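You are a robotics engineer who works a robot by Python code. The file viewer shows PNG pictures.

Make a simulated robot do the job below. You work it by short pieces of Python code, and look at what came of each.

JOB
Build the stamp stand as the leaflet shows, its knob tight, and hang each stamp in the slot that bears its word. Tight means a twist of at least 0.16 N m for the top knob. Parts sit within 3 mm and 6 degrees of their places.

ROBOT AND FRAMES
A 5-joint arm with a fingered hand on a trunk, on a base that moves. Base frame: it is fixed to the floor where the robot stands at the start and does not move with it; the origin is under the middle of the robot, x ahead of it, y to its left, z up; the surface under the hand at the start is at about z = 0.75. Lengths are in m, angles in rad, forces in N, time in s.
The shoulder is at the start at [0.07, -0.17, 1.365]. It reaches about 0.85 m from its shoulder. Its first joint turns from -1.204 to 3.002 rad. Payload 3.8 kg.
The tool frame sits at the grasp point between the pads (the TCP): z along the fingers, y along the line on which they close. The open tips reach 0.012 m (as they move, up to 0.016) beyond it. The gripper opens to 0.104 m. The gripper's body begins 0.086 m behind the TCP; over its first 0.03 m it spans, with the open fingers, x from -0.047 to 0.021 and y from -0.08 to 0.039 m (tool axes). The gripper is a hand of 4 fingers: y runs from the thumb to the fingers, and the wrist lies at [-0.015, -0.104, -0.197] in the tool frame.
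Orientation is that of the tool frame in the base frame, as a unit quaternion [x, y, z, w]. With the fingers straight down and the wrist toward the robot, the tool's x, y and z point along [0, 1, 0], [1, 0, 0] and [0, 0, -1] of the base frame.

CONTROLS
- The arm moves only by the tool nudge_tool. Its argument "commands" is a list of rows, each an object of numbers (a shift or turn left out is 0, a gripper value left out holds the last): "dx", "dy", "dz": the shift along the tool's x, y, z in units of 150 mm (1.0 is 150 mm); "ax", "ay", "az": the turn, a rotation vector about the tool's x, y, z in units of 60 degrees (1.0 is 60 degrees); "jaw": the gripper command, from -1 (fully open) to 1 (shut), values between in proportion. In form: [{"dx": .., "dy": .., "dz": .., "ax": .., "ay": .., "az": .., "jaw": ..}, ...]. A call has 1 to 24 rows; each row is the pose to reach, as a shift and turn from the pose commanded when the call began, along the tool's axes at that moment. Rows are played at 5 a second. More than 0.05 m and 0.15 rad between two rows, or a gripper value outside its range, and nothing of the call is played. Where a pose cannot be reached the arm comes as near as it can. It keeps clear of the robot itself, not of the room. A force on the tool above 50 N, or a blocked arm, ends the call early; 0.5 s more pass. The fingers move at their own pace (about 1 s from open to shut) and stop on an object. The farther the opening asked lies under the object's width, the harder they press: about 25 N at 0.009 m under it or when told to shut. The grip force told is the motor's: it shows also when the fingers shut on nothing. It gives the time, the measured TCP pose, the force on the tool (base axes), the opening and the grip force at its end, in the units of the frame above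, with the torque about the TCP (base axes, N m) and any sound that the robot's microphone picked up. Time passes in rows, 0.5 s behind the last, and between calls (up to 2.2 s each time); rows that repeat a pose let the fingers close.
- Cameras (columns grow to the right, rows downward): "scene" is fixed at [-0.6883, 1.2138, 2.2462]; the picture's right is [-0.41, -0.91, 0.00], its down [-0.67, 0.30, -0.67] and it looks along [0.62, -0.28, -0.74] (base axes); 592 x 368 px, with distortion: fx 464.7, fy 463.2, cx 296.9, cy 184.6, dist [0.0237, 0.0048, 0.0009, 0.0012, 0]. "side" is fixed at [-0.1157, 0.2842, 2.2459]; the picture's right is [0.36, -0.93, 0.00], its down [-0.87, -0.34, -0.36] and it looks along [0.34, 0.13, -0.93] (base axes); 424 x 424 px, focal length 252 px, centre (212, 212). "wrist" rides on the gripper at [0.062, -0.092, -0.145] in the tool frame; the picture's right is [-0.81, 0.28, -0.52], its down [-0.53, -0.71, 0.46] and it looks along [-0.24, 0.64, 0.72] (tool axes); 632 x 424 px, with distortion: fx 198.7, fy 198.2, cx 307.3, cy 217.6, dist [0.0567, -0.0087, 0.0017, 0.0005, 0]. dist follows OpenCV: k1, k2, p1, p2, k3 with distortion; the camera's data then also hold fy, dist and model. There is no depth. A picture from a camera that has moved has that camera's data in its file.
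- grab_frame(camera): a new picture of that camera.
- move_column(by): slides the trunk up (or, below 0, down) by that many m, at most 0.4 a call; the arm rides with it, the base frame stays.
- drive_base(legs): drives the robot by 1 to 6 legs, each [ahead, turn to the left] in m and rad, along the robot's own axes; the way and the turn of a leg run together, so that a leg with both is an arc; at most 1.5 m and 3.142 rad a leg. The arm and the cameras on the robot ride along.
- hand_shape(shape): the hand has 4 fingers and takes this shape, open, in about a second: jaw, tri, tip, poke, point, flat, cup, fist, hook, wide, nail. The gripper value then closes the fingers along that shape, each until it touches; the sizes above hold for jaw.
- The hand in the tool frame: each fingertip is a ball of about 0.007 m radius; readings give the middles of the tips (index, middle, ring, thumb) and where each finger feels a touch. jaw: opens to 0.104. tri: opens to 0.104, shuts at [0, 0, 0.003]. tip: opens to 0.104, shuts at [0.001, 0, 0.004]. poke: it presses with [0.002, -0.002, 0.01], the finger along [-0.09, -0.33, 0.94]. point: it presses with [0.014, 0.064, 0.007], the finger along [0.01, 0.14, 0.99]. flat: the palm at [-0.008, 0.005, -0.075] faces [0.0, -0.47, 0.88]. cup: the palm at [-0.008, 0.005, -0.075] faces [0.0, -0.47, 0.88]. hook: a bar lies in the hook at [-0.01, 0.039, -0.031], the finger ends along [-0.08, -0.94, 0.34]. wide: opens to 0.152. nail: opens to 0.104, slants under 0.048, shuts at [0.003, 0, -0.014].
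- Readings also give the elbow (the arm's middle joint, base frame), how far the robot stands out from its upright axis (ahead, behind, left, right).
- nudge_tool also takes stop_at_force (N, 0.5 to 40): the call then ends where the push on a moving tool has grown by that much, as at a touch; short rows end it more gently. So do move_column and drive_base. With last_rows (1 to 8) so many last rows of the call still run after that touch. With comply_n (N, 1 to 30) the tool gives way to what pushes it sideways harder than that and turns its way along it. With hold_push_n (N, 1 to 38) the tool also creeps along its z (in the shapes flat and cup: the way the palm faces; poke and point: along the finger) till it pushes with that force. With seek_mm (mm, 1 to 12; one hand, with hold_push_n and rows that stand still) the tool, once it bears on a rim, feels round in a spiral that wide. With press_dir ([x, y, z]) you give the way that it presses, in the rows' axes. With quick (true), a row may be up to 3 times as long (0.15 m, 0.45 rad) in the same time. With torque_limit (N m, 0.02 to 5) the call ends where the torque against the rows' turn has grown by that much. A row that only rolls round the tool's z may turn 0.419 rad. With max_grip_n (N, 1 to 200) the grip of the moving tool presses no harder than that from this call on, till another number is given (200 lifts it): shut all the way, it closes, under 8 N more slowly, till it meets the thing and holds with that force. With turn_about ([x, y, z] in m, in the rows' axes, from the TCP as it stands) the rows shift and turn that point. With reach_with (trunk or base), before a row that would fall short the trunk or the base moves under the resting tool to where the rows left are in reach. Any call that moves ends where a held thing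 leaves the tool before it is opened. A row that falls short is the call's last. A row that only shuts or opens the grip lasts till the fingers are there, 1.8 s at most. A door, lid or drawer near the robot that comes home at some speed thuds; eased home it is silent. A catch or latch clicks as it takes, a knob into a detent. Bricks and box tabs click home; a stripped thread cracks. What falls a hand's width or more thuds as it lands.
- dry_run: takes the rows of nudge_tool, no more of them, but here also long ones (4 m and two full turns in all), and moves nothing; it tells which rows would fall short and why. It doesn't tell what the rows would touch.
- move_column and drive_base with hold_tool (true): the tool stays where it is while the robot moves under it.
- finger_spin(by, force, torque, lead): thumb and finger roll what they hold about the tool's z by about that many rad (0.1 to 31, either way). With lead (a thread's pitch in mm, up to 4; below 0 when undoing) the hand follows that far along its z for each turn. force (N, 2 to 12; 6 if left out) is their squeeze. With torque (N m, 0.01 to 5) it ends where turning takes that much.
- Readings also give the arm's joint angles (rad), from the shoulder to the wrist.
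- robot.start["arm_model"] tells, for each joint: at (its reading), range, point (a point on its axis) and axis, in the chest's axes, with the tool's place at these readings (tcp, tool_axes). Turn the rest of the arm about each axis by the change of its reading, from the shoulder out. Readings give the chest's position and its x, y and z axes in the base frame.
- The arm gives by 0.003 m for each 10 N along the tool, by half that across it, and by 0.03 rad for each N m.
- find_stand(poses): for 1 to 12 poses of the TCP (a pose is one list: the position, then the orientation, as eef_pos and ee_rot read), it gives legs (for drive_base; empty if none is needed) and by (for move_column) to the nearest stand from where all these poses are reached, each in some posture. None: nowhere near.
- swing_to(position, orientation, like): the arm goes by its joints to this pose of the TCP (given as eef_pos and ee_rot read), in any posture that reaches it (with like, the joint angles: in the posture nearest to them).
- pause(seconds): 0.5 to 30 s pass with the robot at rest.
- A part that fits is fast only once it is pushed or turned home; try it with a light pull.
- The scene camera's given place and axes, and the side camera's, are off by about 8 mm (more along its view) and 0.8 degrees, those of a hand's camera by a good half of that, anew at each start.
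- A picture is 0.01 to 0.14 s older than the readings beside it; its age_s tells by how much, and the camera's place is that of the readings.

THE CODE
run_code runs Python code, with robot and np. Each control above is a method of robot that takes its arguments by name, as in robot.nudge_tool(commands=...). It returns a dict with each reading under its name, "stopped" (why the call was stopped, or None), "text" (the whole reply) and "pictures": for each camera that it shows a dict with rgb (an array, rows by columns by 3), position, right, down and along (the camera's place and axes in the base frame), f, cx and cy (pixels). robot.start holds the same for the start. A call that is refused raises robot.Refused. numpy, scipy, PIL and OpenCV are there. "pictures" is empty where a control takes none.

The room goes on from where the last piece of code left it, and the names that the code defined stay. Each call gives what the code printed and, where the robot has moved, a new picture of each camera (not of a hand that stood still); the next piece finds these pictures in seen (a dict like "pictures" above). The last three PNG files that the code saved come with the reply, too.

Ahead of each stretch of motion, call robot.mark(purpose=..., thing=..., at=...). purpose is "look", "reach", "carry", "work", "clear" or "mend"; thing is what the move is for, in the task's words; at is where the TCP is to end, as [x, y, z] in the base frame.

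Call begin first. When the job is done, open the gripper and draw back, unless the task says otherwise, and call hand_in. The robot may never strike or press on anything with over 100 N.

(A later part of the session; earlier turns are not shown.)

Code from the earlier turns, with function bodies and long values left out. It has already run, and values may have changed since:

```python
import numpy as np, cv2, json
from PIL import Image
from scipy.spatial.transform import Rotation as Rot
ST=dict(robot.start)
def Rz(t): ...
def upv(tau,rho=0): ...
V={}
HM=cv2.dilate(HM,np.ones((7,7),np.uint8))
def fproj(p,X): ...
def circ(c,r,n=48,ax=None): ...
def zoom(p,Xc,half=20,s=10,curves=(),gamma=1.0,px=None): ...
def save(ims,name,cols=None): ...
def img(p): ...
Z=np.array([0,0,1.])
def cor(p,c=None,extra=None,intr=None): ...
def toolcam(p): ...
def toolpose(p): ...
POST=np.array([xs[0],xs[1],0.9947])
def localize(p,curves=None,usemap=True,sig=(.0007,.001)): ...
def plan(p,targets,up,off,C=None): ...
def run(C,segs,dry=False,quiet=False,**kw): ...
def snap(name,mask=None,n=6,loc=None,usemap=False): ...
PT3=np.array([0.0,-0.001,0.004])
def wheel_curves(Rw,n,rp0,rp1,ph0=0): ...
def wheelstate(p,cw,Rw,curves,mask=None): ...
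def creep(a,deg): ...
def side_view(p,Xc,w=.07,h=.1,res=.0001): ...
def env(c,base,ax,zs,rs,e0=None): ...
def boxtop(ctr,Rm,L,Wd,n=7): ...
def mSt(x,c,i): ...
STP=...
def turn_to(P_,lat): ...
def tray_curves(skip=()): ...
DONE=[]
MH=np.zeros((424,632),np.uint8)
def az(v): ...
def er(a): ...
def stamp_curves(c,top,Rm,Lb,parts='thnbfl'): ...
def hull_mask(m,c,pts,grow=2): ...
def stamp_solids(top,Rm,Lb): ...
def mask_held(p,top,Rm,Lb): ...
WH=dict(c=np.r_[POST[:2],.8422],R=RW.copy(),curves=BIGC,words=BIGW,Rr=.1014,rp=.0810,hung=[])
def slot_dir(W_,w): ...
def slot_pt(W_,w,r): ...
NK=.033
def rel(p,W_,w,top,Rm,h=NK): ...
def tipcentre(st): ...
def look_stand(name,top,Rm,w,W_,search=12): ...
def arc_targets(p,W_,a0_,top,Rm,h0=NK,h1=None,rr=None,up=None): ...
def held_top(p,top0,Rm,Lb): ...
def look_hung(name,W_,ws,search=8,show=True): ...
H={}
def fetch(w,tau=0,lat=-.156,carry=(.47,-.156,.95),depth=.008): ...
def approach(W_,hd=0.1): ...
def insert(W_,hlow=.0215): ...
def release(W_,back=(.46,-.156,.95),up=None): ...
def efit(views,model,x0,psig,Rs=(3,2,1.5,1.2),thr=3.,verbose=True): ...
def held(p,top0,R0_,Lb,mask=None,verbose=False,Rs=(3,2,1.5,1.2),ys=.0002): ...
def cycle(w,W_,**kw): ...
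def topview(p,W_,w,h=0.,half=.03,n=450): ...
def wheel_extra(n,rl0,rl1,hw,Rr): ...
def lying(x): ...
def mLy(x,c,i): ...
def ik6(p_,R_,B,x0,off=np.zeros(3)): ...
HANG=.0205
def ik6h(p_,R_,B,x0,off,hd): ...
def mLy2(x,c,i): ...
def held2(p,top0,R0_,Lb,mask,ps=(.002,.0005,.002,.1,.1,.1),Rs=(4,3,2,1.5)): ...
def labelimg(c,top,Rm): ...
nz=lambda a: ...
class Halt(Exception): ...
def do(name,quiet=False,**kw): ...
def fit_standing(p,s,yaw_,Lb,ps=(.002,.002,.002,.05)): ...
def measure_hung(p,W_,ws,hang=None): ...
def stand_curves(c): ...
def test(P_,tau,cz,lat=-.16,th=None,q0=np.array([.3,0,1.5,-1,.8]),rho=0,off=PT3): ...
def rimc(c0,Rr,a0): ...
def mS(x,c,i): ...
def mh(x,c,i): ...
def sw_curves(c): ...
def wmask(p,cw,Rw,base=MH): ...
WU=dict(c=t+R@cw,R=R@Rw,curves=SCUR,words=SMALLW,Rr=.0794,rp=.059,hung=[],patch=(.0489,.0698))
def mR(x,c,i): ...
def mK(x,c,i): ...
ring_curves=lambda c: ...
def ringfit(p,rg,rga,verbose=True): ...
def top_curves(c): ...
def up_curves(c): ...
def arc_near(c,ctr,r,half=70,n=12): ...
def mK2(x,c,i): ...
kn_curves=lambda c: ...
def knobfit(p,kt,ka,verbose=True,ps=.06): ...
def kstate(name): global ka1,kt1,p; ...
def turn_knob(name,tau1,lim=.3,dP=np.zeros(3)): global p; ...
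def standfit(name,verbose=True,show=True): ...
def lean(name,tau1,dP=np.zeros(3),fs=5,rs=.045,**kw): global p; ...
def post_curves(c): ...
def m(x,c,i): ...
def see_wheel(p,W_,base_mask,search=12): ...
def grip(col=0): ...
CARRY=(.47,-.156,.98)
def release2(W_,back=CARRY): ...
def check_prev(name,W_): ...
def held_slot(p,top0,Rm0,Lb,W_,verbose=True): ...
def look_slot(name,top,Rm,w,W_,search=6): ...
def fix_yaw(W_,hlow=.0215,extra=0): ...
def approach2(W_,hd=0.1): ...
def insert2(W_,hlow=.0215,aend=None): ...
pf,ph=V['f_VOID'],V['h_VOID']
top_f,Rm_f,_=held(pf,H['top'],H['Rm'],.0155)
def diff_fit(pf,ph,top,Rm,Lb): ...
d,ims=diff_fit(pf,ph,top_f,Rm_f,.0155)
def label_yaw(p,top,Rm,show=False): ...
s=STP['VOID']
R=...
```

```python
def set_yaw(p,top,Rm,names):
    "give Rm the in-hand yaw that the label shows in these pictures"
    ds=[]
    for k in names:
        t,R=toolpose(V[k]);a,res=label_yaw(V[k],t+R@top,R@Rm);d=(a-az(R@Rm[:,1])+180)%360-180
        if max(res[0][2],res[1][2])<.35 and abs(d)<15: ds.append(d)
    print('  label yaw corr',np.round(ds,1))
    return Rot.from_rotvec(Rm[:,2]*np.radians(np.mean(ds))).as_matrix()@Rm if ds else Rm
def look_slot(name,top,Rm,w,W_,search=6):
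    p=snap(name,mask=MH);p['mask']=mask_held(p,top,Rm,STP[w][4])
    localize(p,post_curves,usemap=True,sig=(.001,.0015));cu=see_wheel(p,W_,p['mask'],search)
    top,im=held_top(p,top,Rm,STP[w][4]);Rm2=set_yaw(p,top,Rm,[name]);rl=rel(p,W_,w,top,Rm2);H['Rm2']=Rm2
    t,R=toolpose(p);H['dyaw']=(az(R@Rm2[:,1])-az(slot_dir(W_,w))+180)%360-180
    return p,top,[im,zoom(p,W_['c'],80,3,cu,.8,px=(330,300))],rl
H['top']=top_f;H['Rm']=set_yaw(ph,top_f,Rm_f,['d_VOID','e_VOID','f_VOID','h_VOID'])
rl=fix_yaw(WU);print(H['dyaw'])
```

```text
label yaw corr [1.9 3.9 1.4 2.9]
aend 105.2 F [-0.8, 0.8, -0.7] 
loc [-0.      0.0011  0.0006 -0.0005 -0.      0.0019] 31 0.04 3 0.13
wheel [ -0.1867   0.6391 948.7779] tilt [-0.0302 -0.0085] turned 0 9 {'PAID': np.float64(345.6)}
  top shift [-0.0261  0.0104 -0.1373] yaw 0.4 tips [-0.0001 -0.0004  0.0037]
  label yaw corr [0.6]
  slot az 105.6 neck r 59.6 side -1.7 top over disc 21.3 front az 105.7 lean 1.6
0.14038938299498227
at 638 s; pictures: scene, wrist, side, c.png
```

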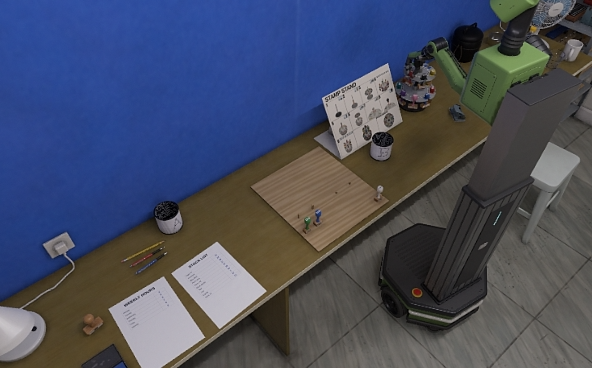

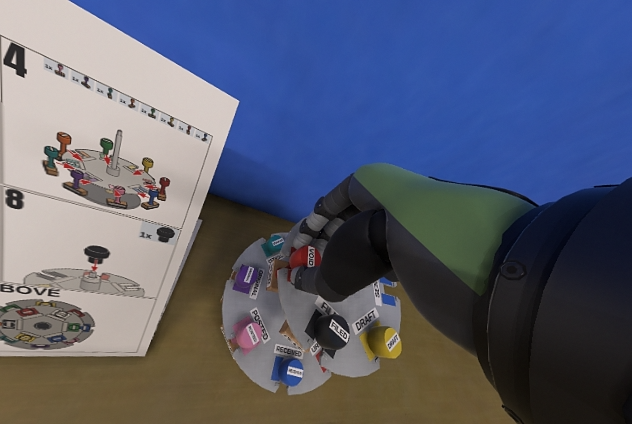

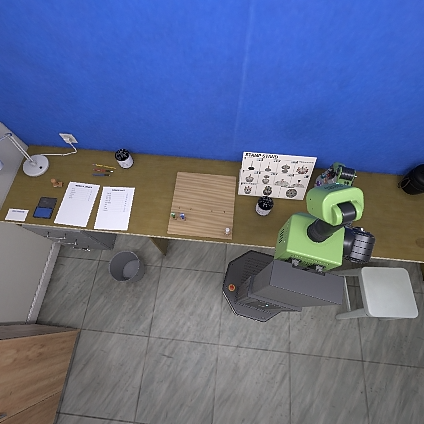

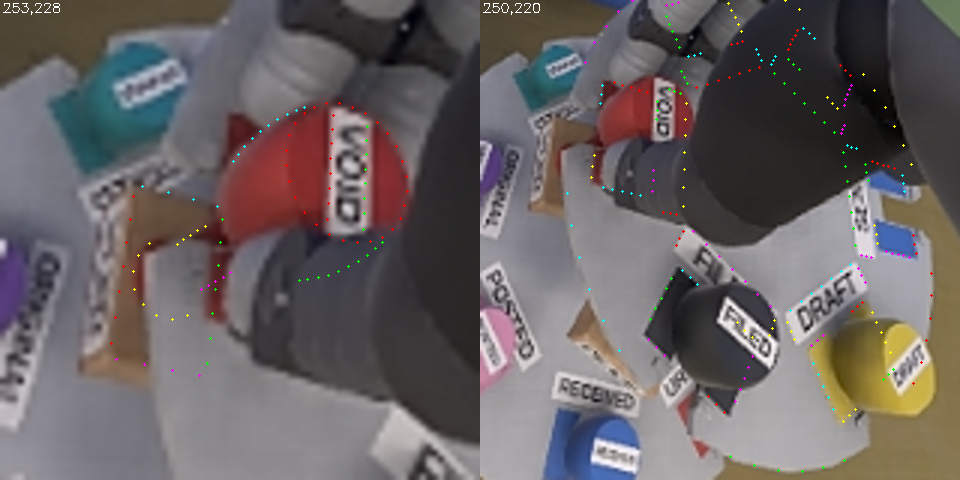

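```python
release2(WU)
ok=fetch('COPY',carry=CARRY,depth=.0102)
if ok:
    rl=approach2(WU);w='COPY'
    Rm_l=set_yaw(H['p'],H['top'],H['Rm'],['c_'+w,'d_'+w,'e_'+w,'f_'+w])
    t,R=toolpose(V['f_COPY']);e=slot_dir(WU,'VOID');n=WU['R'][:,2]
    print('VOID label',label_yaw(V['f_COPY'],slot_pt(WU,'VOID',.0595)+n*HANG,np.c_[np.cross(e,n),e,n]),az(e))
```

```text
loc [ 0.001   0.001   0.0003 -0.0003 -0.0003  0.0003] 60 0.03 0 
t=645.6 p=[0.3238, 0.5265, 0.9838] F=[0.4, -1.2, 1.3] T=[-0.01, 0.0, 0.0] gap=0.0337 grip=0.0 xyh=[0.1891, 0.0489, 1.624] q [ 0.086  0.003  2.176 -1.618  0.002] cz 1.3575  
loc [ 0.0012 -0.0002 -0.0003  0.0003  0.0007 -0.0001] 0  89 0.2
loc [ 0.0015  0.0006  0.0003 -0.0004  0.0021  0.0016] 0  111 0.16
stamp off its grid place [-0.1104 -0.0999] yaw 1.8
pinch-head [-0.4031 -0.6759  0.5034] F [0.4, 0.2, -0.2]
touch [[0.0062, 0.0091, 0.003], [-0.0066, 0.0116, 0.0043], None, [0.0003, -0.0115, 0.0032]] gap 0.0155 9.4
grip 8.8 [[0.0065, 0.0095, 0.0044], [-0.0057, 0.0106, 0.0041], None, [0.0016, -0.012, 0.0026]]
held [-0.0001 -0.0002 -0.0061] axis [-0.0104  0.0094] long [0.274  0.9617] tips [ 0.0008 -0.0003  0.0036]
grip 8.7 [[0.0067, 0.01, 0.0037], [-0.0069, 0.0117, 0.0046], None, [-0.0004, -0.0106, 0.003]]
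held [-0.0013  0.0004 -0.0058] axis [-0.0688  0.0238] long [0.2509 0.968 ] tips [-0.      0.0003  0.0032]
loc [ 0.0011 -0.0003 -0.0005  0.0014  0.0003  0.0005] 61 0.03 0 
held [-0.0012 -0.0004 -0.0061] axis [-0.0675  0.0132] long [0.2533 0.9674] tips [-0.0002 -0.0005  0.0038]
loc [ 0.0002  0.0005  0.0009 -0.0011 -0.0001  0.0005] 6 0.06 49 0.25
wheel [  0.293    0.289  948.1916] tilt [-0.0336  0.0079] turned 0 12 {'PAID': np.float64(345.2)}
  slot az 45.2 neck r 89.8 side 1.6 top over disc 35.1 front az 113.2 lean 1.2
  VOID: r 59.9 side -0.3 hang 20.6 lean 1.3 0.9 yaw -0.8
  label yaw corr []
VOID label (np.float64(106.34822258563949), [[1.26, 3.94, 0.07], [1.09, -2.65, 0.06]]) 105.17346690054667
at 660 s; pictures: scene, wrist, side, d.png, a.png, b.png
```

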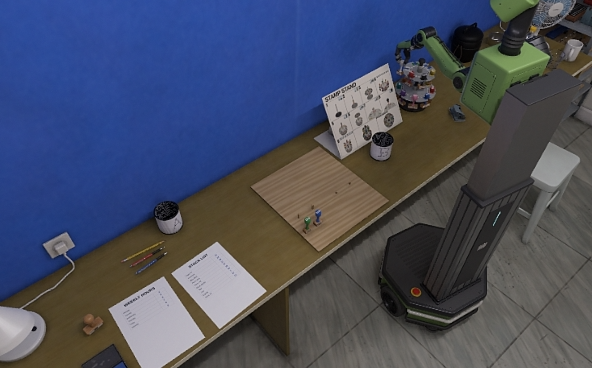

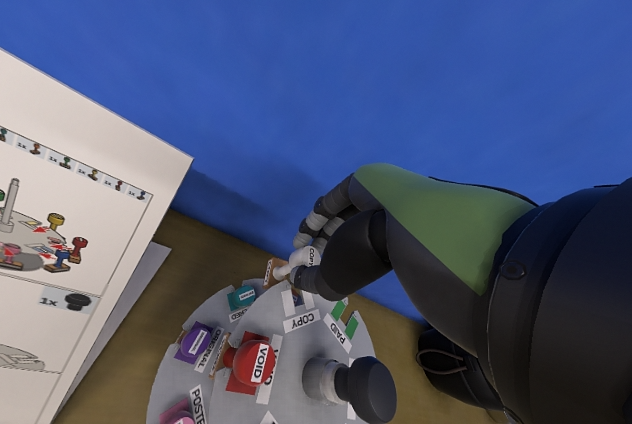

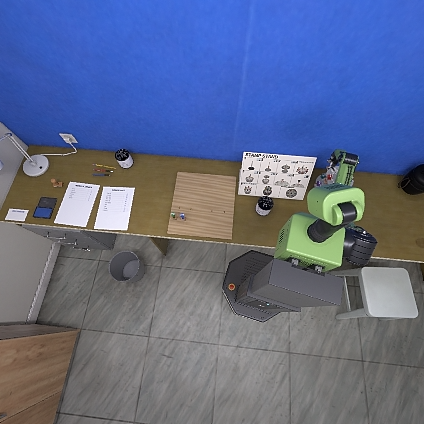

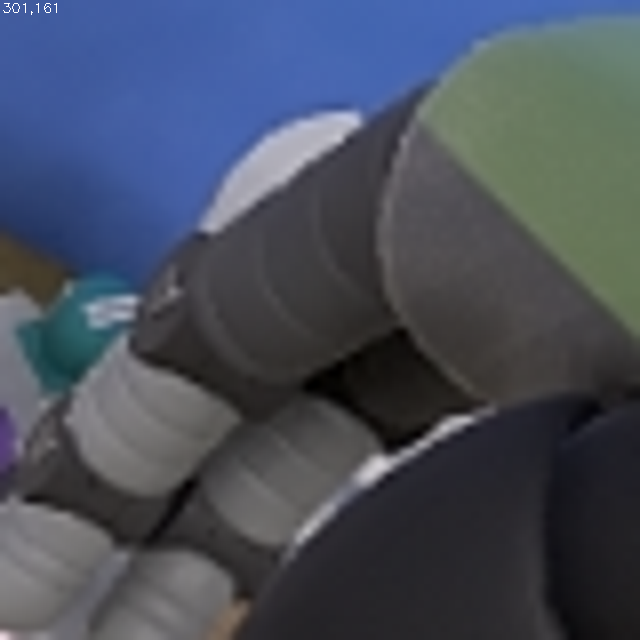

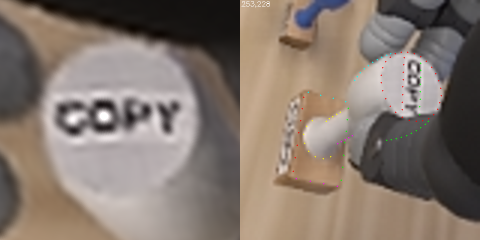

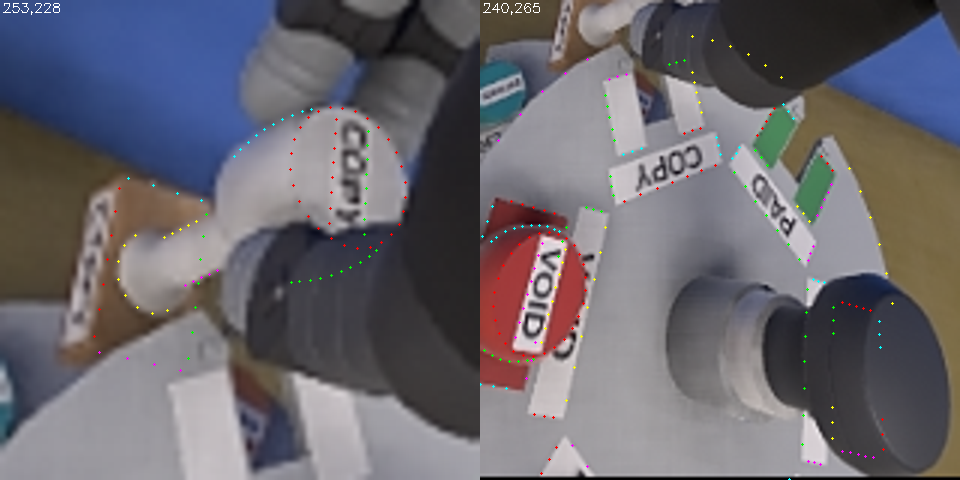

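```python
def block_yaw(p,top0,Rm0,Lb=.0155,hb=.0715):
    tp=dict(toolcam(p),mask=MH);g0=top0-Rm0[:,2]*.009;s=np.linspace(-.8,.8,11)[:,None]
    def geo(x):
        R_=Rot.from_rotvec(x[3:6]).as_matrix()@Rm0;return g0+x[:3]+R_[:,2]*.009,R_
    def mm(x,c,i):
        t_,R_=geo(x);e,f_,a=R_.T;b=t_-a*.0594
        return [b+e*Lb+f_*.0092*s,b-a*(hb-.0594+x[6])+f_*.0092+e*Lb*s,b+f_*(.0092+x[7])+e*Lb*s,b-a*(hb-.0594+x[6])-e*Lb+f_*.0092*s]+stamp_curves(c,t_,R_,Lb,'thf')
    x=efit([tp],mm,np.zeros(8),[.001,.0004,.001,.04,.04,.2,.001,.001],Rs=(2.5,2,1.5,1.2),verbose=False,thr=4);t_,R_=geo(x)
    return np.degrees(np.arctan2(R_[0,1],R_[1,1])),t_,R_,zoom(tp,top0,35,7,mm(x,cor(tp),0),.7,px=(288,268))
ims=[]
for k in('d_VOID','e_VOID','f_VOID'):
    a,t_,R_,im=block_yaw(V[k],top_f,Rm_f);print(k,round(a,1),R_[:2,2]);ims.append(im)
for k in('d_COPY','e_COPY','f_COPY'):
    Rm0=H['Rm'] if k[0]!='d' else Rot.from_rotvec([0,-.055,0]).as_matrix()@H['Rm']
    a,t_,R_,im=block_yaw(V[k],H['top'],Rm0);print(k,round(a,1),R_[:2,2]);ims.append(im)
print(np.degrees(np.arctan2(H['Rm'][0,1],H['Rm'][1,1])))
save(ims,'a.png',3)
```

```text
d_VOID 100.8 [0.0005 0.0042]
e_VOID 106.5 [-0.0185  0.0014]
f_VOID 104.4 [-0.0076  0.0087]
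d_COPY 104.3 [-0.0137  0.0087]
e_COPY 101.1 [-0.0701  0.0162]
f_COPY 103.8 [-0.069   0.0107]
104.69316841157745
at 660 s; pictures: a.png
```

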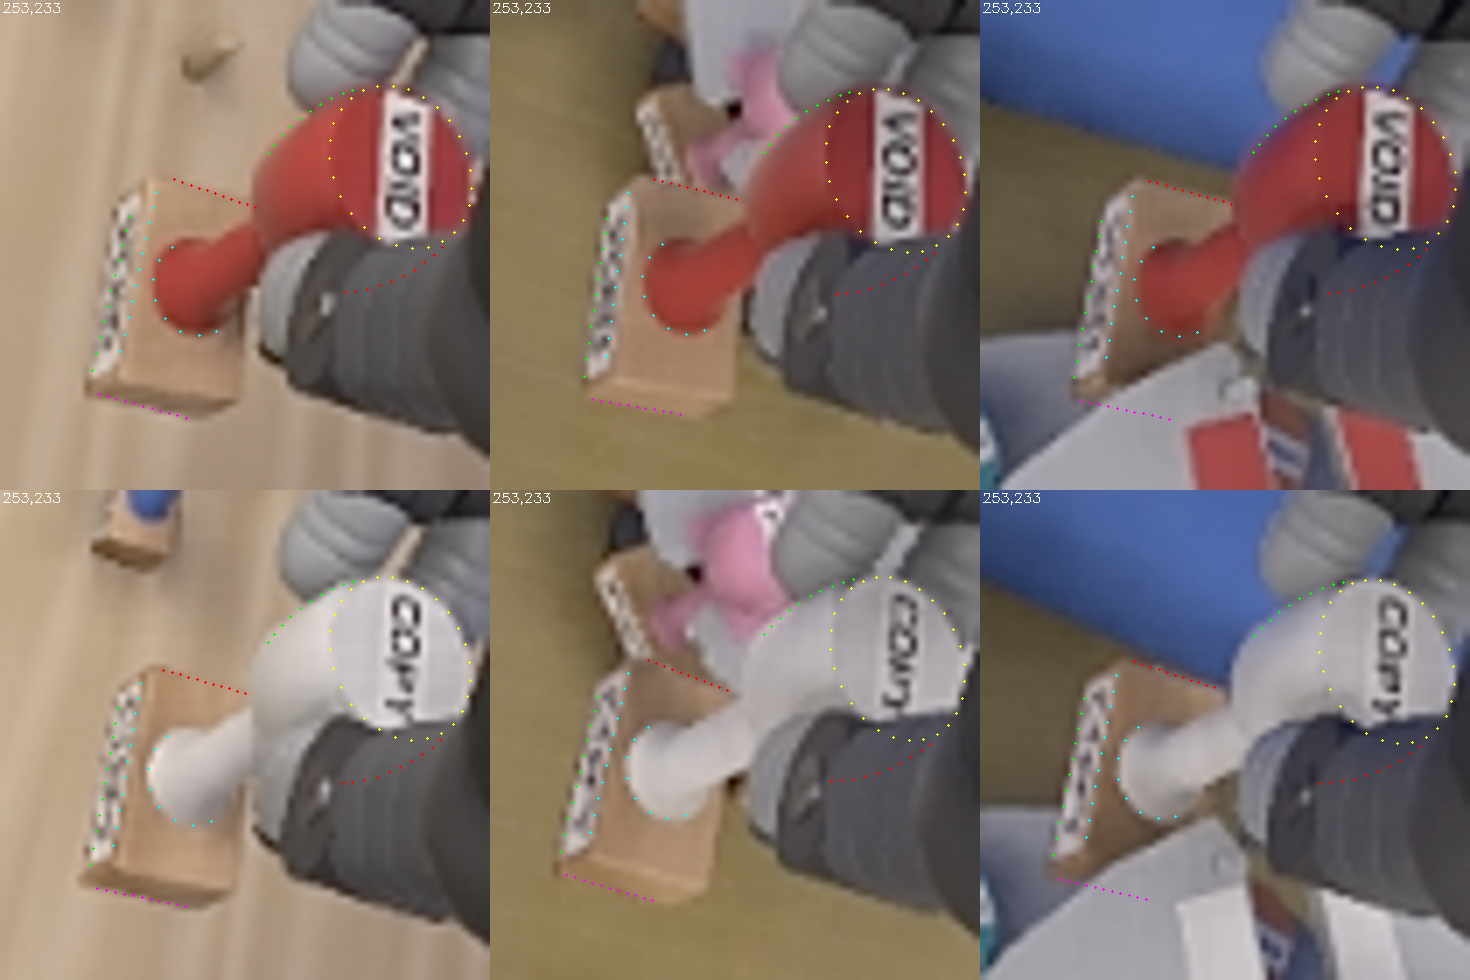

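```python
H['Rm']=Rot.from_rotvec(H['Rm'][:,2]*np.radians(-1.4)).as_matrix()@H['Rm'];print(np.degrees(np.arctan2(H['Rm'][0,1],H['Rm'][1,1])))
rl=insert2(WU)
if rl is not None:
    a,t_,R_,im=block_yaw(V['h_COPY'],H['top'],H['Rm']);print(a,R_[:2,2],ST['finger_force'],ST.get('touch'))
    save([im,block_yaw(V['f_COPY'],H['top'],H['Rm'])[3]],'a.png')
```

```text
103.28985975231514
aend 110.6 F [-0.1, 0.9, -0.2] 
loc [ 0.0011  0.0018 -0.0003 -0.001   0.0007 -0.0007] 32 0.04 3 0.16
wheel [ -0.6893   0.7016 948.696 ] tilt [-0.018  -0.0179] turned 0 0 {'PAID': np.float64(49.7)}
  top shift [0.5841 0.0341 0.1747] yaw -1.2 tips [ 0.0011 -0.      0.0037]
  label yaw corr []
  slot az 109.7 neck r 58.6 side 0.3 top over disc 20.0 front az 110.3 lean 1.6
dyaw 0.6794097200738349
  FILED: r 59.0 side -0.5 hang 20.5 lean -0.7 -0.4 yaw 1.0
  VOID: r 60.2 side -0.7 hang 20.5 lean -0.3 0.5 yaw 1.9
102.6311307350904 [-0.0634  0.0073] 8.5 [[0.0055, 0.0091, 0.0041], [-0.0057, 0.0105, 0.0038], None, [0.0008, -0.0111, 0.002]]
at 665 s; pictures: scene, wrist, side, c.png, a.png
```

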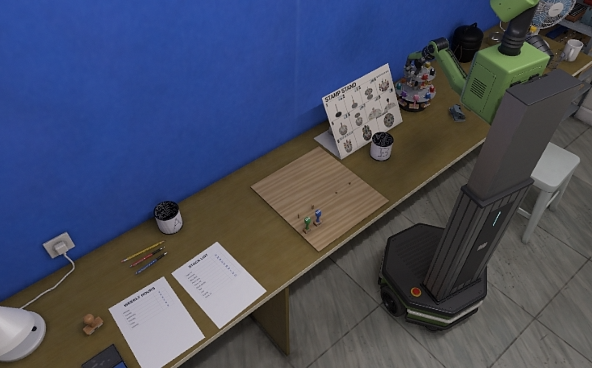

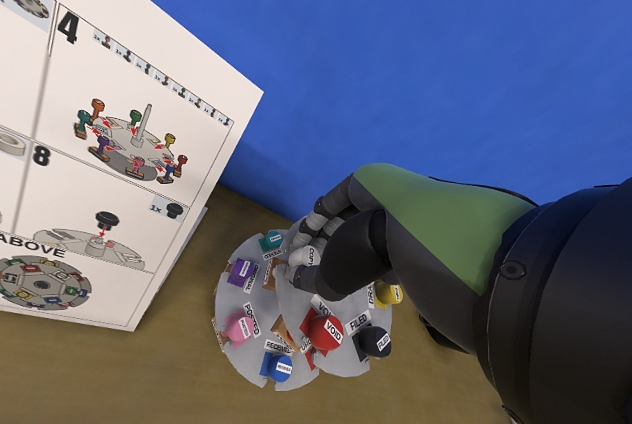

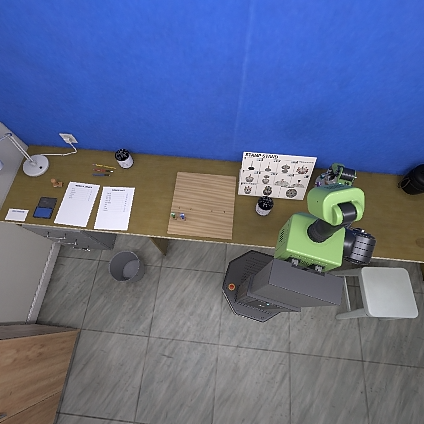

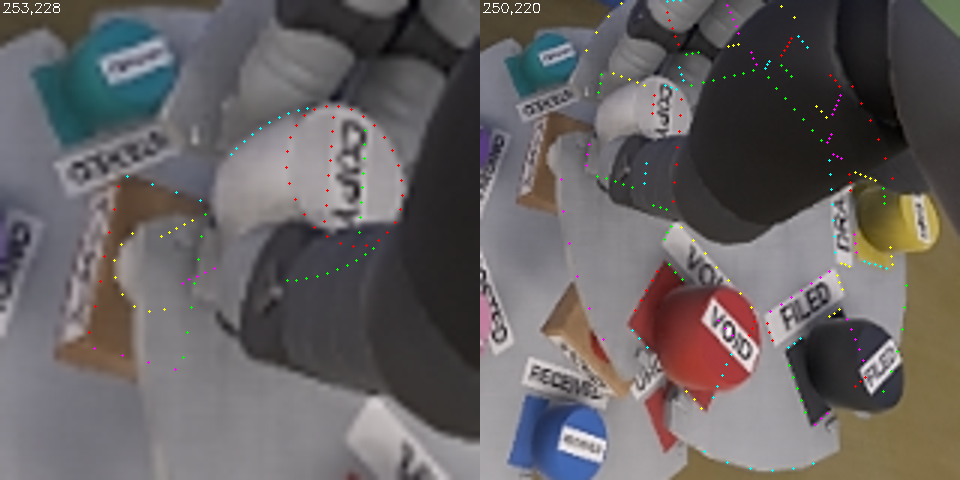

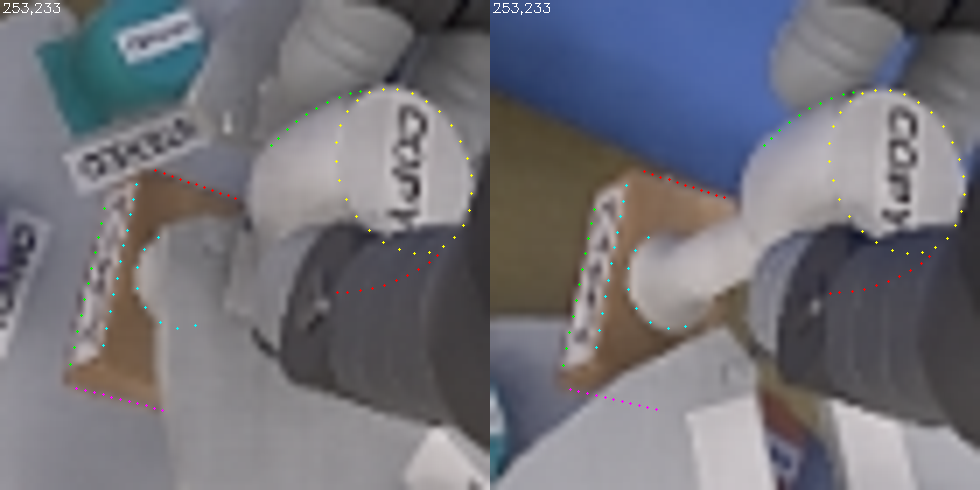

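```python
release2(WU)
ok=fetch('PAID',carry=CARRY,depth=.0104)
if ok:
    rl=approach2(WU);w='PAID'
    H['Rm']=set_yaw(H['p'],H['top'],H['Rm'],['d_'+w,'e_'+w,'f_'+w])
    print(np.degrees(np.arctan2(H['Rm'][0,1],H['Rm'][1,1])),[round(block_yaw(V[k+w],H['top'],H['Rm'])[0],1) for k in('d_','e_','f_')])
```

```text
loc [ 0.0009  0.0007 -0.0006 -0.0004 -0.0017  0.0019] 60 0.03 0 
t=672.7 p=[0.3157, 0.5287, 0.9834] F=[0.9, 0.1, -0.5] T=[-0.03, -0.01, -0.04] gap=0.036 grip=0.1 xyh=[0.1939, 0.0444, 1.637] q [ 0.086  0.     2.175 -1.611  0.002] cz 1.3575  
loc [ 0.0019  0.001  -0.0012 -0.0003  0.0012 -0.0002] 0  89 0.23
loc [ 0.0011  0.0003 -0.      0.0003  0.0004  0.0004] 0  69 0.28
stamp off its grid place [-0.2703  0.0528] yaw 0.9
pinch-head [ 0.2028  0.6031 -0.7551] F [0.3, 1.0, 1.2]
touch [[0.0075, 0.0095, 0.0042], [-0.0071, 0.011, 0.0031], None, [0.0002, -0.0109, 0.0034]] gap 0.0164 12.0
grip 12.2 [[0.0071, 0.0103, 0.0033], [-0.0071, 0.0113, 0.003], None, [0.0002, -0.0113, 0.0029]]
held [ 0.0007  0.0003 -0.0081] axis [-0.0063  0.0098] long [0.2209 0.9753] tips [-0.0002  0.0003  0.004 ]
grip 12.0 [[0.0063, 0.0097, 0.0038], [-0.0067, 0.0111, 0.0038], None, [-0.0009, -0.0121, 0.0028]]
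held [-0.0003  0.0004 -0.0077] axis [-0.023   0.0237] long [0.2446 0.9695] tips [-0.0005  0.0003  0.0039]
loc [ 0.0002  0.001  -0.0002  0.0006 -0.      0.0002] 60 0.03 0 
held [ 0.0006  0.0003 -0.0067] axis [-0.0034  0.0307] long [0.2503 0.9677] tips [-0.0003  0.0001  0.0036]
loc [-0.0004  0.0015  0.0007 -0.001  -0.     -0.0001] 7 0.03 50 0.19
wheel [ -0.2562   0.6983 948.2865] tilt [-0.014  -0.0116] turned 1 18 {'PAID': np.float64(49.3)}
  slot az 49.3 neck r 90.0 side 0.6 top over disc 33.7 front az 109.3 lean 2.3
  COPY: r 59.2 side 0.5 hang 20.6 lean -0.2 -0.8 yaw -0.2
  label yaw corr [-1.7 -1.8  0. ]
103.30530716379307 [np.float64(104.7), np.float64(103.7), np.float64(106.2)]
at 688 s; pictures: scene, wrist, side, d.png, a.png, b.png
```

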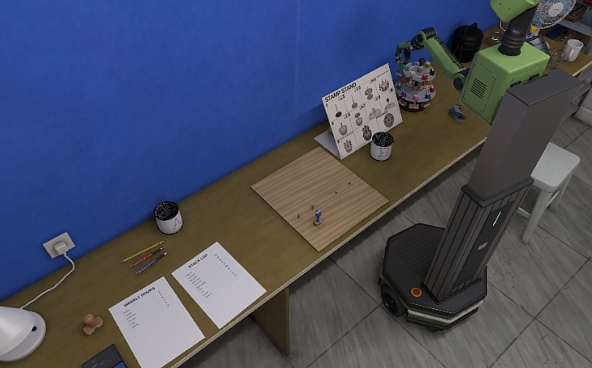

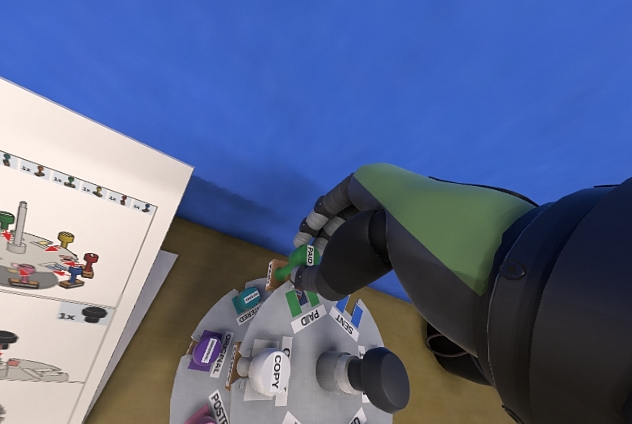

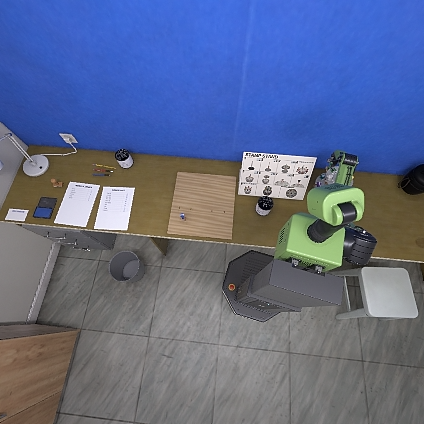

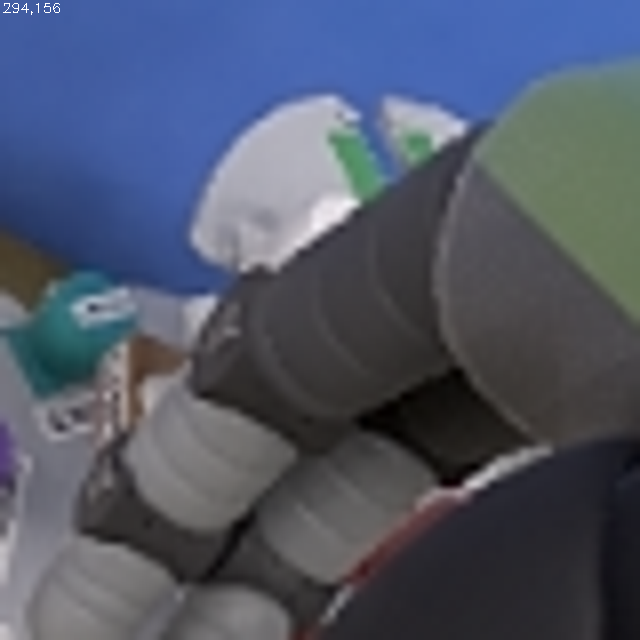

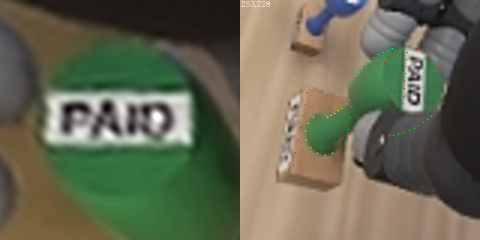

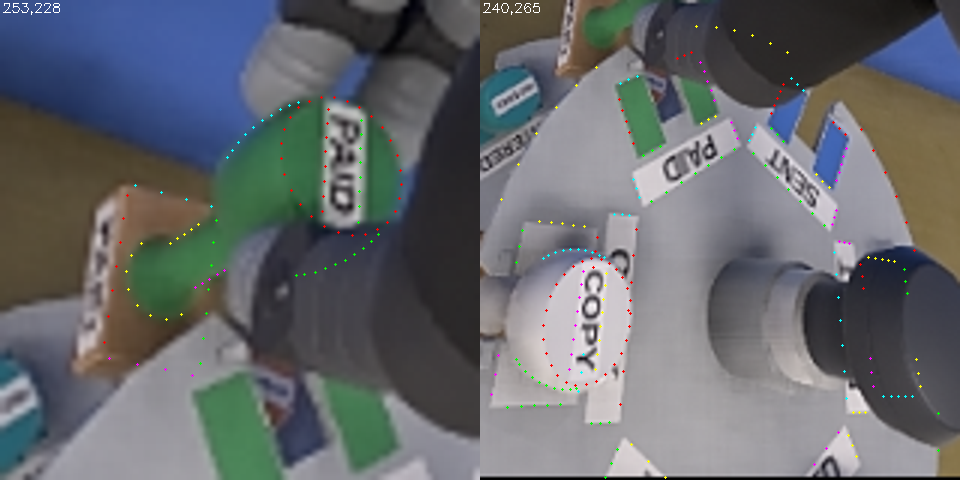

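```python
H['top']=np.array([.0002,.0003,-.0075]);H['Rm']=Rot.from_rotvec(H['Rm'][:,2]*np.radians(.6)).as_matrix()@H['Rm']
rl=insert2(WU)
```

```text
aend 105.5 F [0.4, -0.2, -1.1] 
loc [ 0.0002  0.0004  0.0006 -0.0005 -0.0007 -0.0001] 31 0.05 2 0.21
wheel [ -0.9215   0.564  948.6726] tilt [-0.003  -0.0071] turned 0 0 {'PAID': np.float64(104.3)}
  top shift [ 0.6536 -0.0623  0.6428] yaw 0.6 tips [-0.0003  0.0001  0.0036]
  label yaw corr [-1.4]
  slot az 104.3 neck r 60.3 side 0.4 top over disc 20.5 front az 104.2 lean 0.4
dyaw -0.020227428924187052
  VOID: r 60.4 side -0.3 hang 20.5 lean -0.1 -0.1 yaw 2.3
  COPY: r 59.3 side 0.4 hang 20.6 lean 0.2 -1.6 yaw -1.4
at 692 s; pictures: scene, wrist, side, c.png
```

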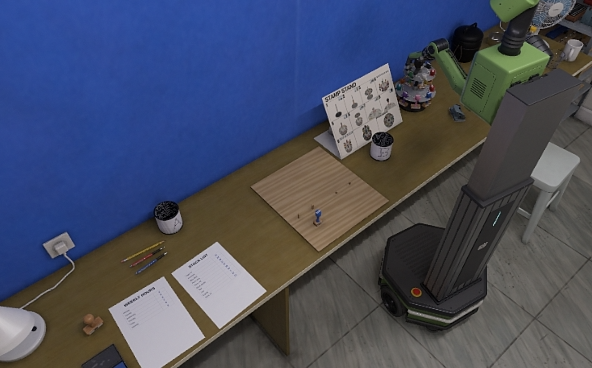

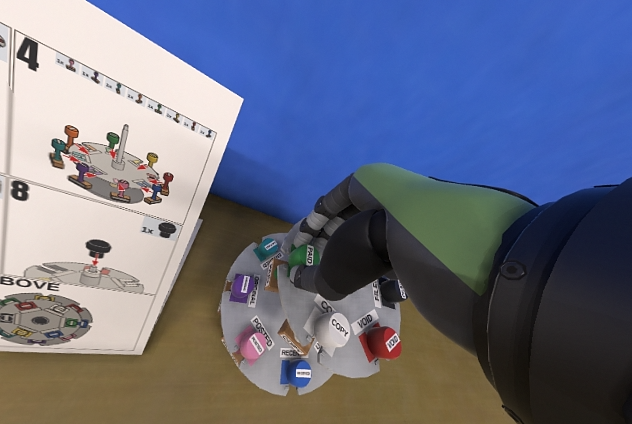

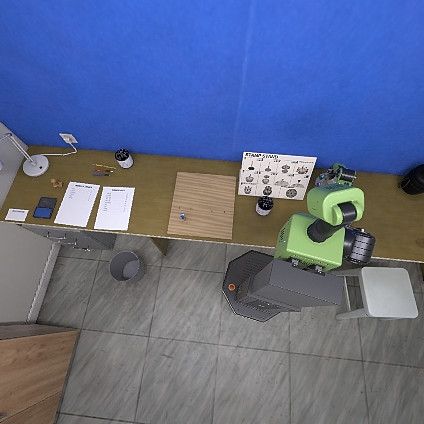

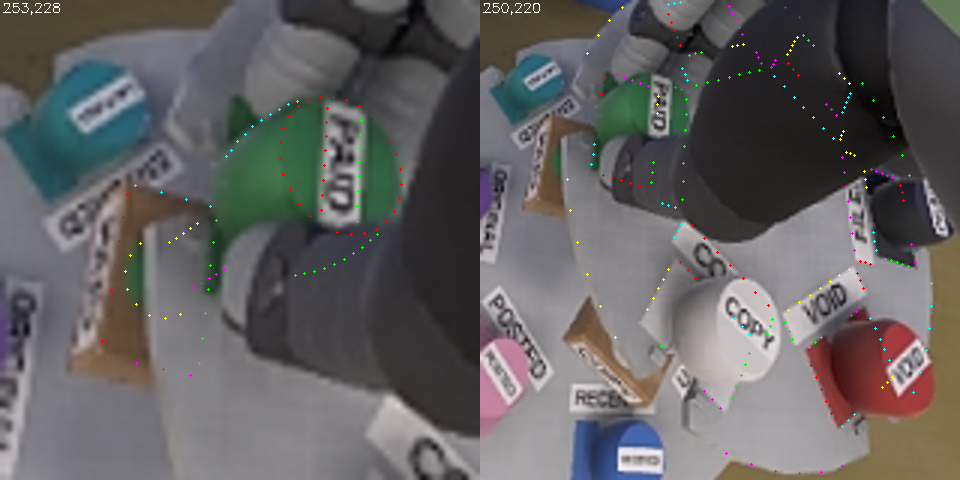

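```python
release2(WU)
ok=fetch('SENT',carry=CARRY,depth=.0102)
if ok:
    rl=approach2(WU);w='SENT'
    H['Rm']=set_yaw(H['p'],H['top'],H['Rm'],['d_'+w,'e_'+w,'f_'+w])
    print(np.degrees(np.arctan2(H['Rm'][0,1],H['Rm'][1,1])),[round(block_yaw(V[k+w],H['top'],H['Rm'])[0],1) for k in('d_','e_','f_')])
```

```text
loc [ 0.0002  0.0017 -0.0007  0.0002  0.0002 -0.0013] 60 0.03 0 
t=699.7 p=[0.3283, 0.5256, 0.9835] F=[-0.4, 0.4, 0.5] T=[0.0, -0.02, 0.01] gap=0.0355 grip=0.0 xyh=[0.1919, 0.0463, 1.604] q [ 0.086  0.002  2.175 -1.611  0.007] cz 1.3575  
loc [ 0.0016 -0.0006  0.      0.0004  0.001   0.    ] 0  45 0.15
loc [ 0.0008  0.0007 -0.0004 -0.0002  0.0002 -0.    ] 0  19 0.19
stamp off its grid place [-0.2293 -0.6575] yaw 2.0
pinch-head [-0.9698 -1.0673 -0.1291] F [1.0, -0.1, -0.2]
touch [[0.0059, 0.0093, 0.0043], [-0.0058, 0.0108, 0.0042], None, [-0.0004, -0.0116, 0.0027]] gap 0.0176 8.3
grip 12.0 [[0.0059, 0.0089, 0.0032], [-0.0072, 0.01, 0.0044], None, [-0.0004, -0.011, 0.0021]]
held [ 0.0003 -0.0002 -0.0061] axis [-0.0112  0.0067] long [0.2669 0.9637] tips [-0.0001 -0.0001  0.0034]
grip 12.2 [[0.0061, 0.0087, 0.0031], [-0.0072, 0.0112, 0.004], None, [-0.0006, -0.0113, 0.0036]]
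held [-0.0002 -0.001  -0.0067] axis [-0.0193 -0.0002] long [0.2459 0.9693] tips [-0.0007 -0.0011  0.0033]
loc [ 0.0011  0.0006  0.0002  0.0004 -0.0012  0.0009] 60 0.04 0 
held [ 0.0004 -0.0009 -0.0076] axis [-0.0166  0.0044] long [0.2221 0.975 ] tips [-0.0007 -0.0011  0.0033]
loc [ 0.0001  0.0012  0.0016  0.0006 -0.0006  0.0006] 5 0.05 49 0.26
wheel [ -0.5494   0.3489 948.094 ] tilt [ 0.0022 -0.0013] turned 1 10 {'PAID': np.float64(103.9)}
  slot az 43.9 neck r 91.6 side 1.3 top over disc 35.4 front az 105.7 lean 0.4
  PAID: r 60.7 side 0.7 hang 20.6 lean -0.2 -0.9 yaw 2.1
  label yaw corr [-0.8  0.7  0.8]
103.04766478237528 [np.float64(101.8), np.float64(103.7), np.float64(105.1)]
at 713 s; pictures: scene, wrist, side, d.png, a.png, b.png
```

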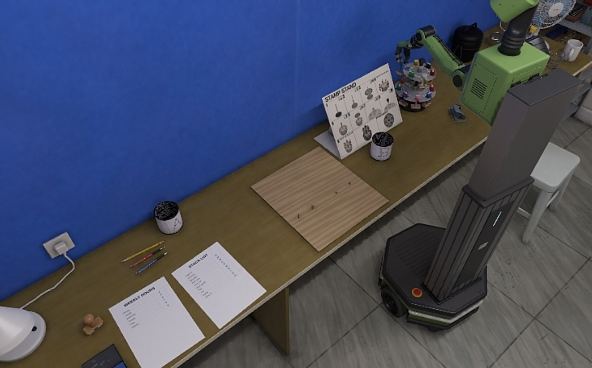

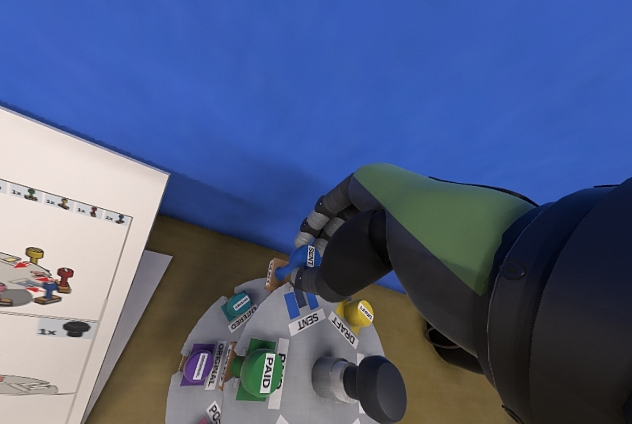

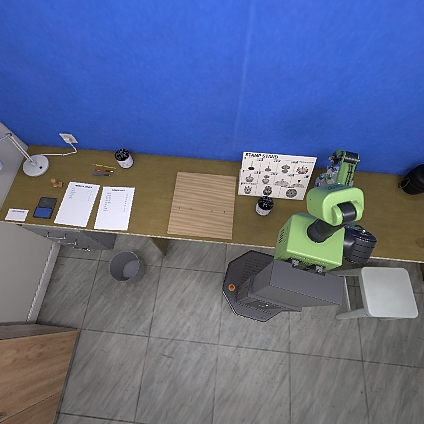

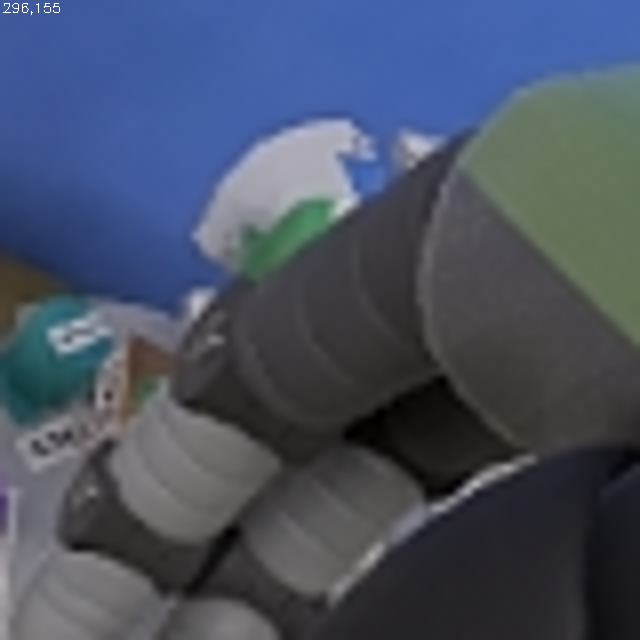

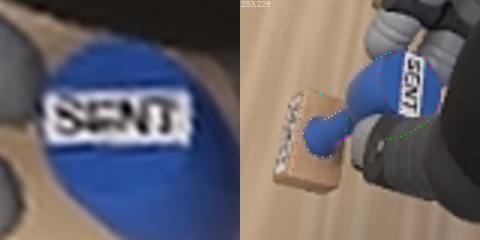

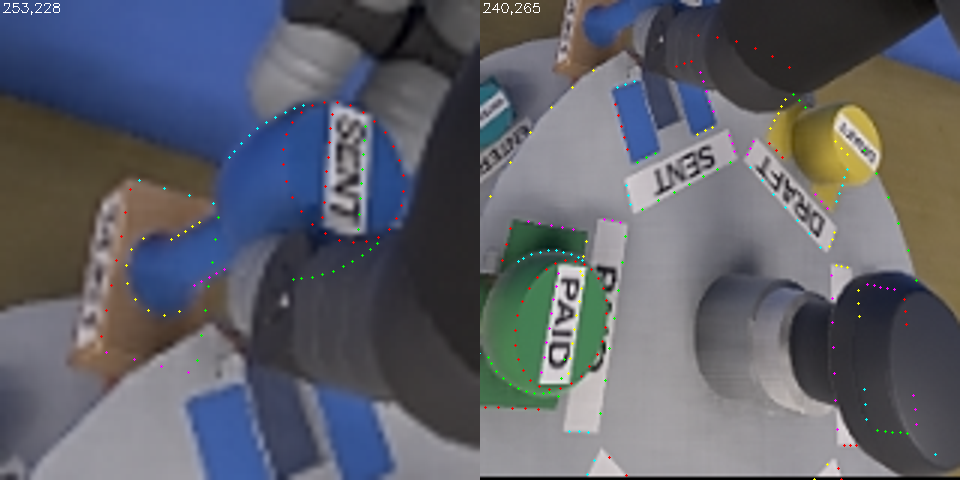

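```python
H['top']=np.array([0,-.0008,-.0069])
rl=insert2(WU)
p=V['h_SENT'];m_=p['mask'].copy();c=cor(p);hull_mask(m_,c,[circ(WU['c'],.081,30),circ(WU['c']+Z*.02,.072,30)],1)
for w in WU['hung']:
    e=slot_dir(WU,w)
    for s in stamp_solids(slot_pt(WU,w,.06)+Z*HANG,np.c_[np.cross(e,Z),e,Z],.0155): hull_mask(m_,c,s)
WH['hung_all']=list(WH['hung']);W2=dict(WH,hung=[],R=Rz(np.radians(12))@WH['R'],z0=.8437)
cu=see_wheel(p,W2,m_,25);save([zoom(p,WH['c'],90,5,cu,.8,px=(300,310))],'a.png')
```

```text
aend 104.8 F [0.3, 0.0, -0.1] 
loc [-0.0001  0.0003  0.0003 -0.0008 -0.0009  0.0001] 29 0.04 2 0.22
wheel [ -0.8585   0.6364 948.5615] tilt [ 0.0071 -0.0047] turned 0 0 {'PAID': np.float64(164.4)}
  top shift [ 0.4985  0.0889 -0.8126] yaw 0.0 tips [-0.0007 -0.0011  0.0033]
  label yaw corr [0.7]
  slot az 104.4 neck r 58.7 side 0.3 top over disc 21.6 front az 105.4 lean 0.5
dyaw 1.0206367965084269
  COPY: r 59.3 side 0.3 hang 20.6 lean -0.3 -0.5 yaw 4.2
  PAID: r 60.3 side 0.3 hang 20.6 lean -1.1 1.0 yaw 2.7
wheel [ -0.315    0.9809 844.0239] tilt [-0.0079  0.0039] turned 9 31 {'RECEIVED': np.float64(204.7)}
at 718 s; pictures: scene, wrist, side, c.png, a.png
```

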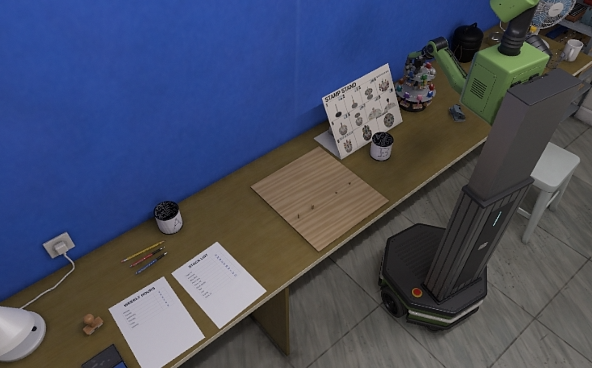

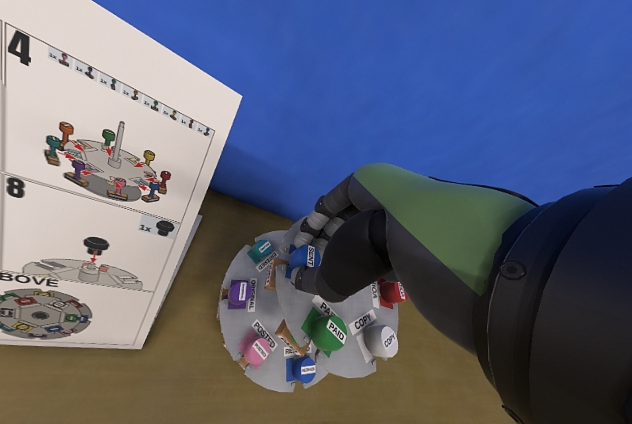

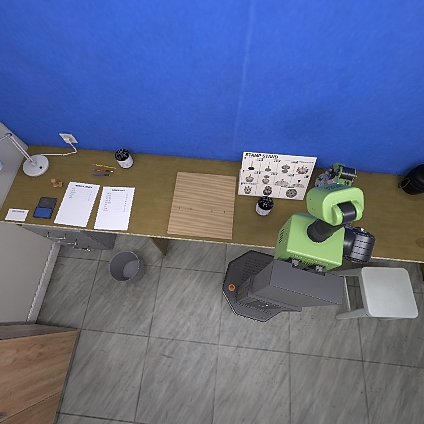

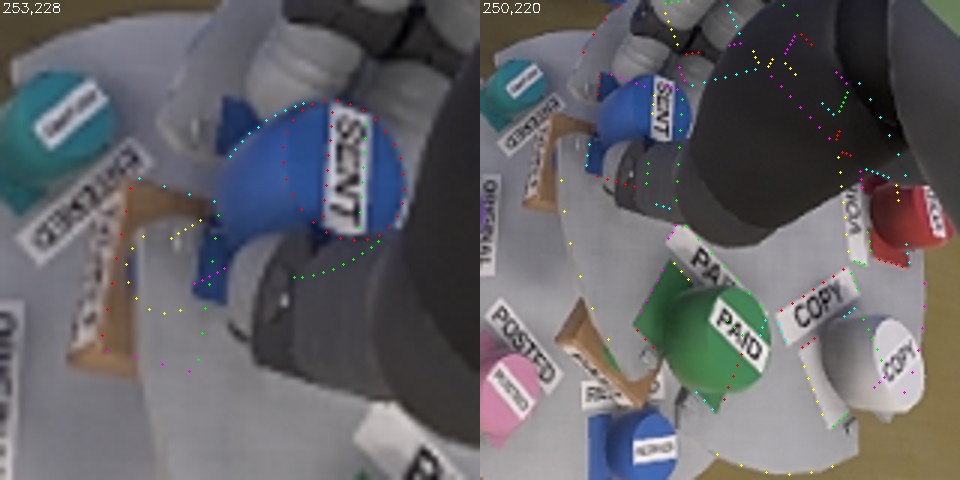

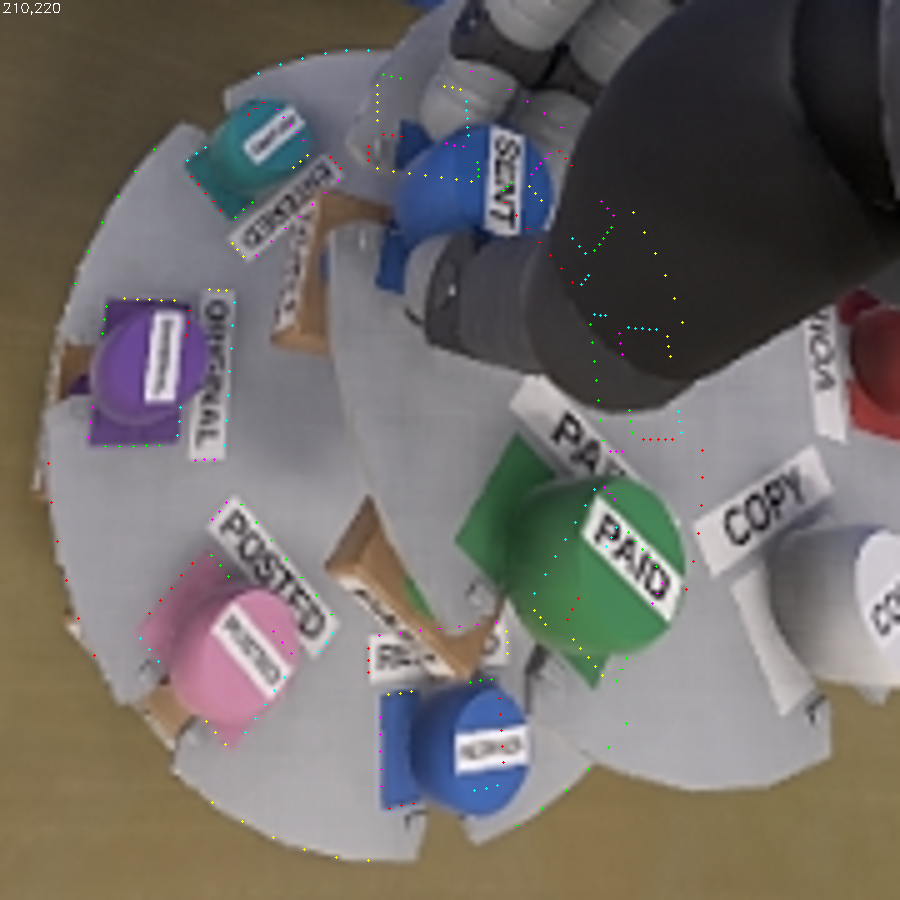

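```python
p=H['p'];t,R=toolpose(p);Pw=t+R@PT3;fin=np.array([.695,-.19,1.06])
C,ql=plan(p,[Pw+Z*.028,Pw+np.array([-.06,-.004,.07]),fin],[R.T@Z,upv(0),upv(6)],PT3)
robot.mark(purpose='clear',thing='stamp SENT',at=[float(v) for v in fin])
r=run(C,[('wait',2,.036),(ql[:1],.036,.014),(ql[1:2],.036,.026),(ql[2:],.104,.024)])
DONE.append('SENT');WU['hung'].append('SENT')
p=snap('z1',mask=HM,n=10);localize(p,None,usemap=True,sig=(.001,.0015))
Image.fromarray(p['rgb']).resize((1264,848),Image.BICUBIC).save('a.png')
save([zoom(p,np.r_[POST[:2],.91],85,6,[],.8)],'b.png')
```

```text
t=722.0 p=[0.6954, -0.1899, 1.0622] F=[-0.5, 0.0, -0.2] T=[0.01, 0.02, 0.03] gap=0.1039 grip=0.1 xyh=[0.1945, 0.0468, 0.106] q [ 0.25   0.393  2.236 -1.958  0.833] cz 1.3575  
  rows 15 tcp [ 0.6969 -0.1898  1.0625] err mm [ 1.3591  1.181  -1.5072]
loc [ 0.0006  0.001   0.     -0.0007  0.0005 -0.0009] 1 0.08 0
at 722 s; pictures: scene, wrist, side, a.png, b.png
```

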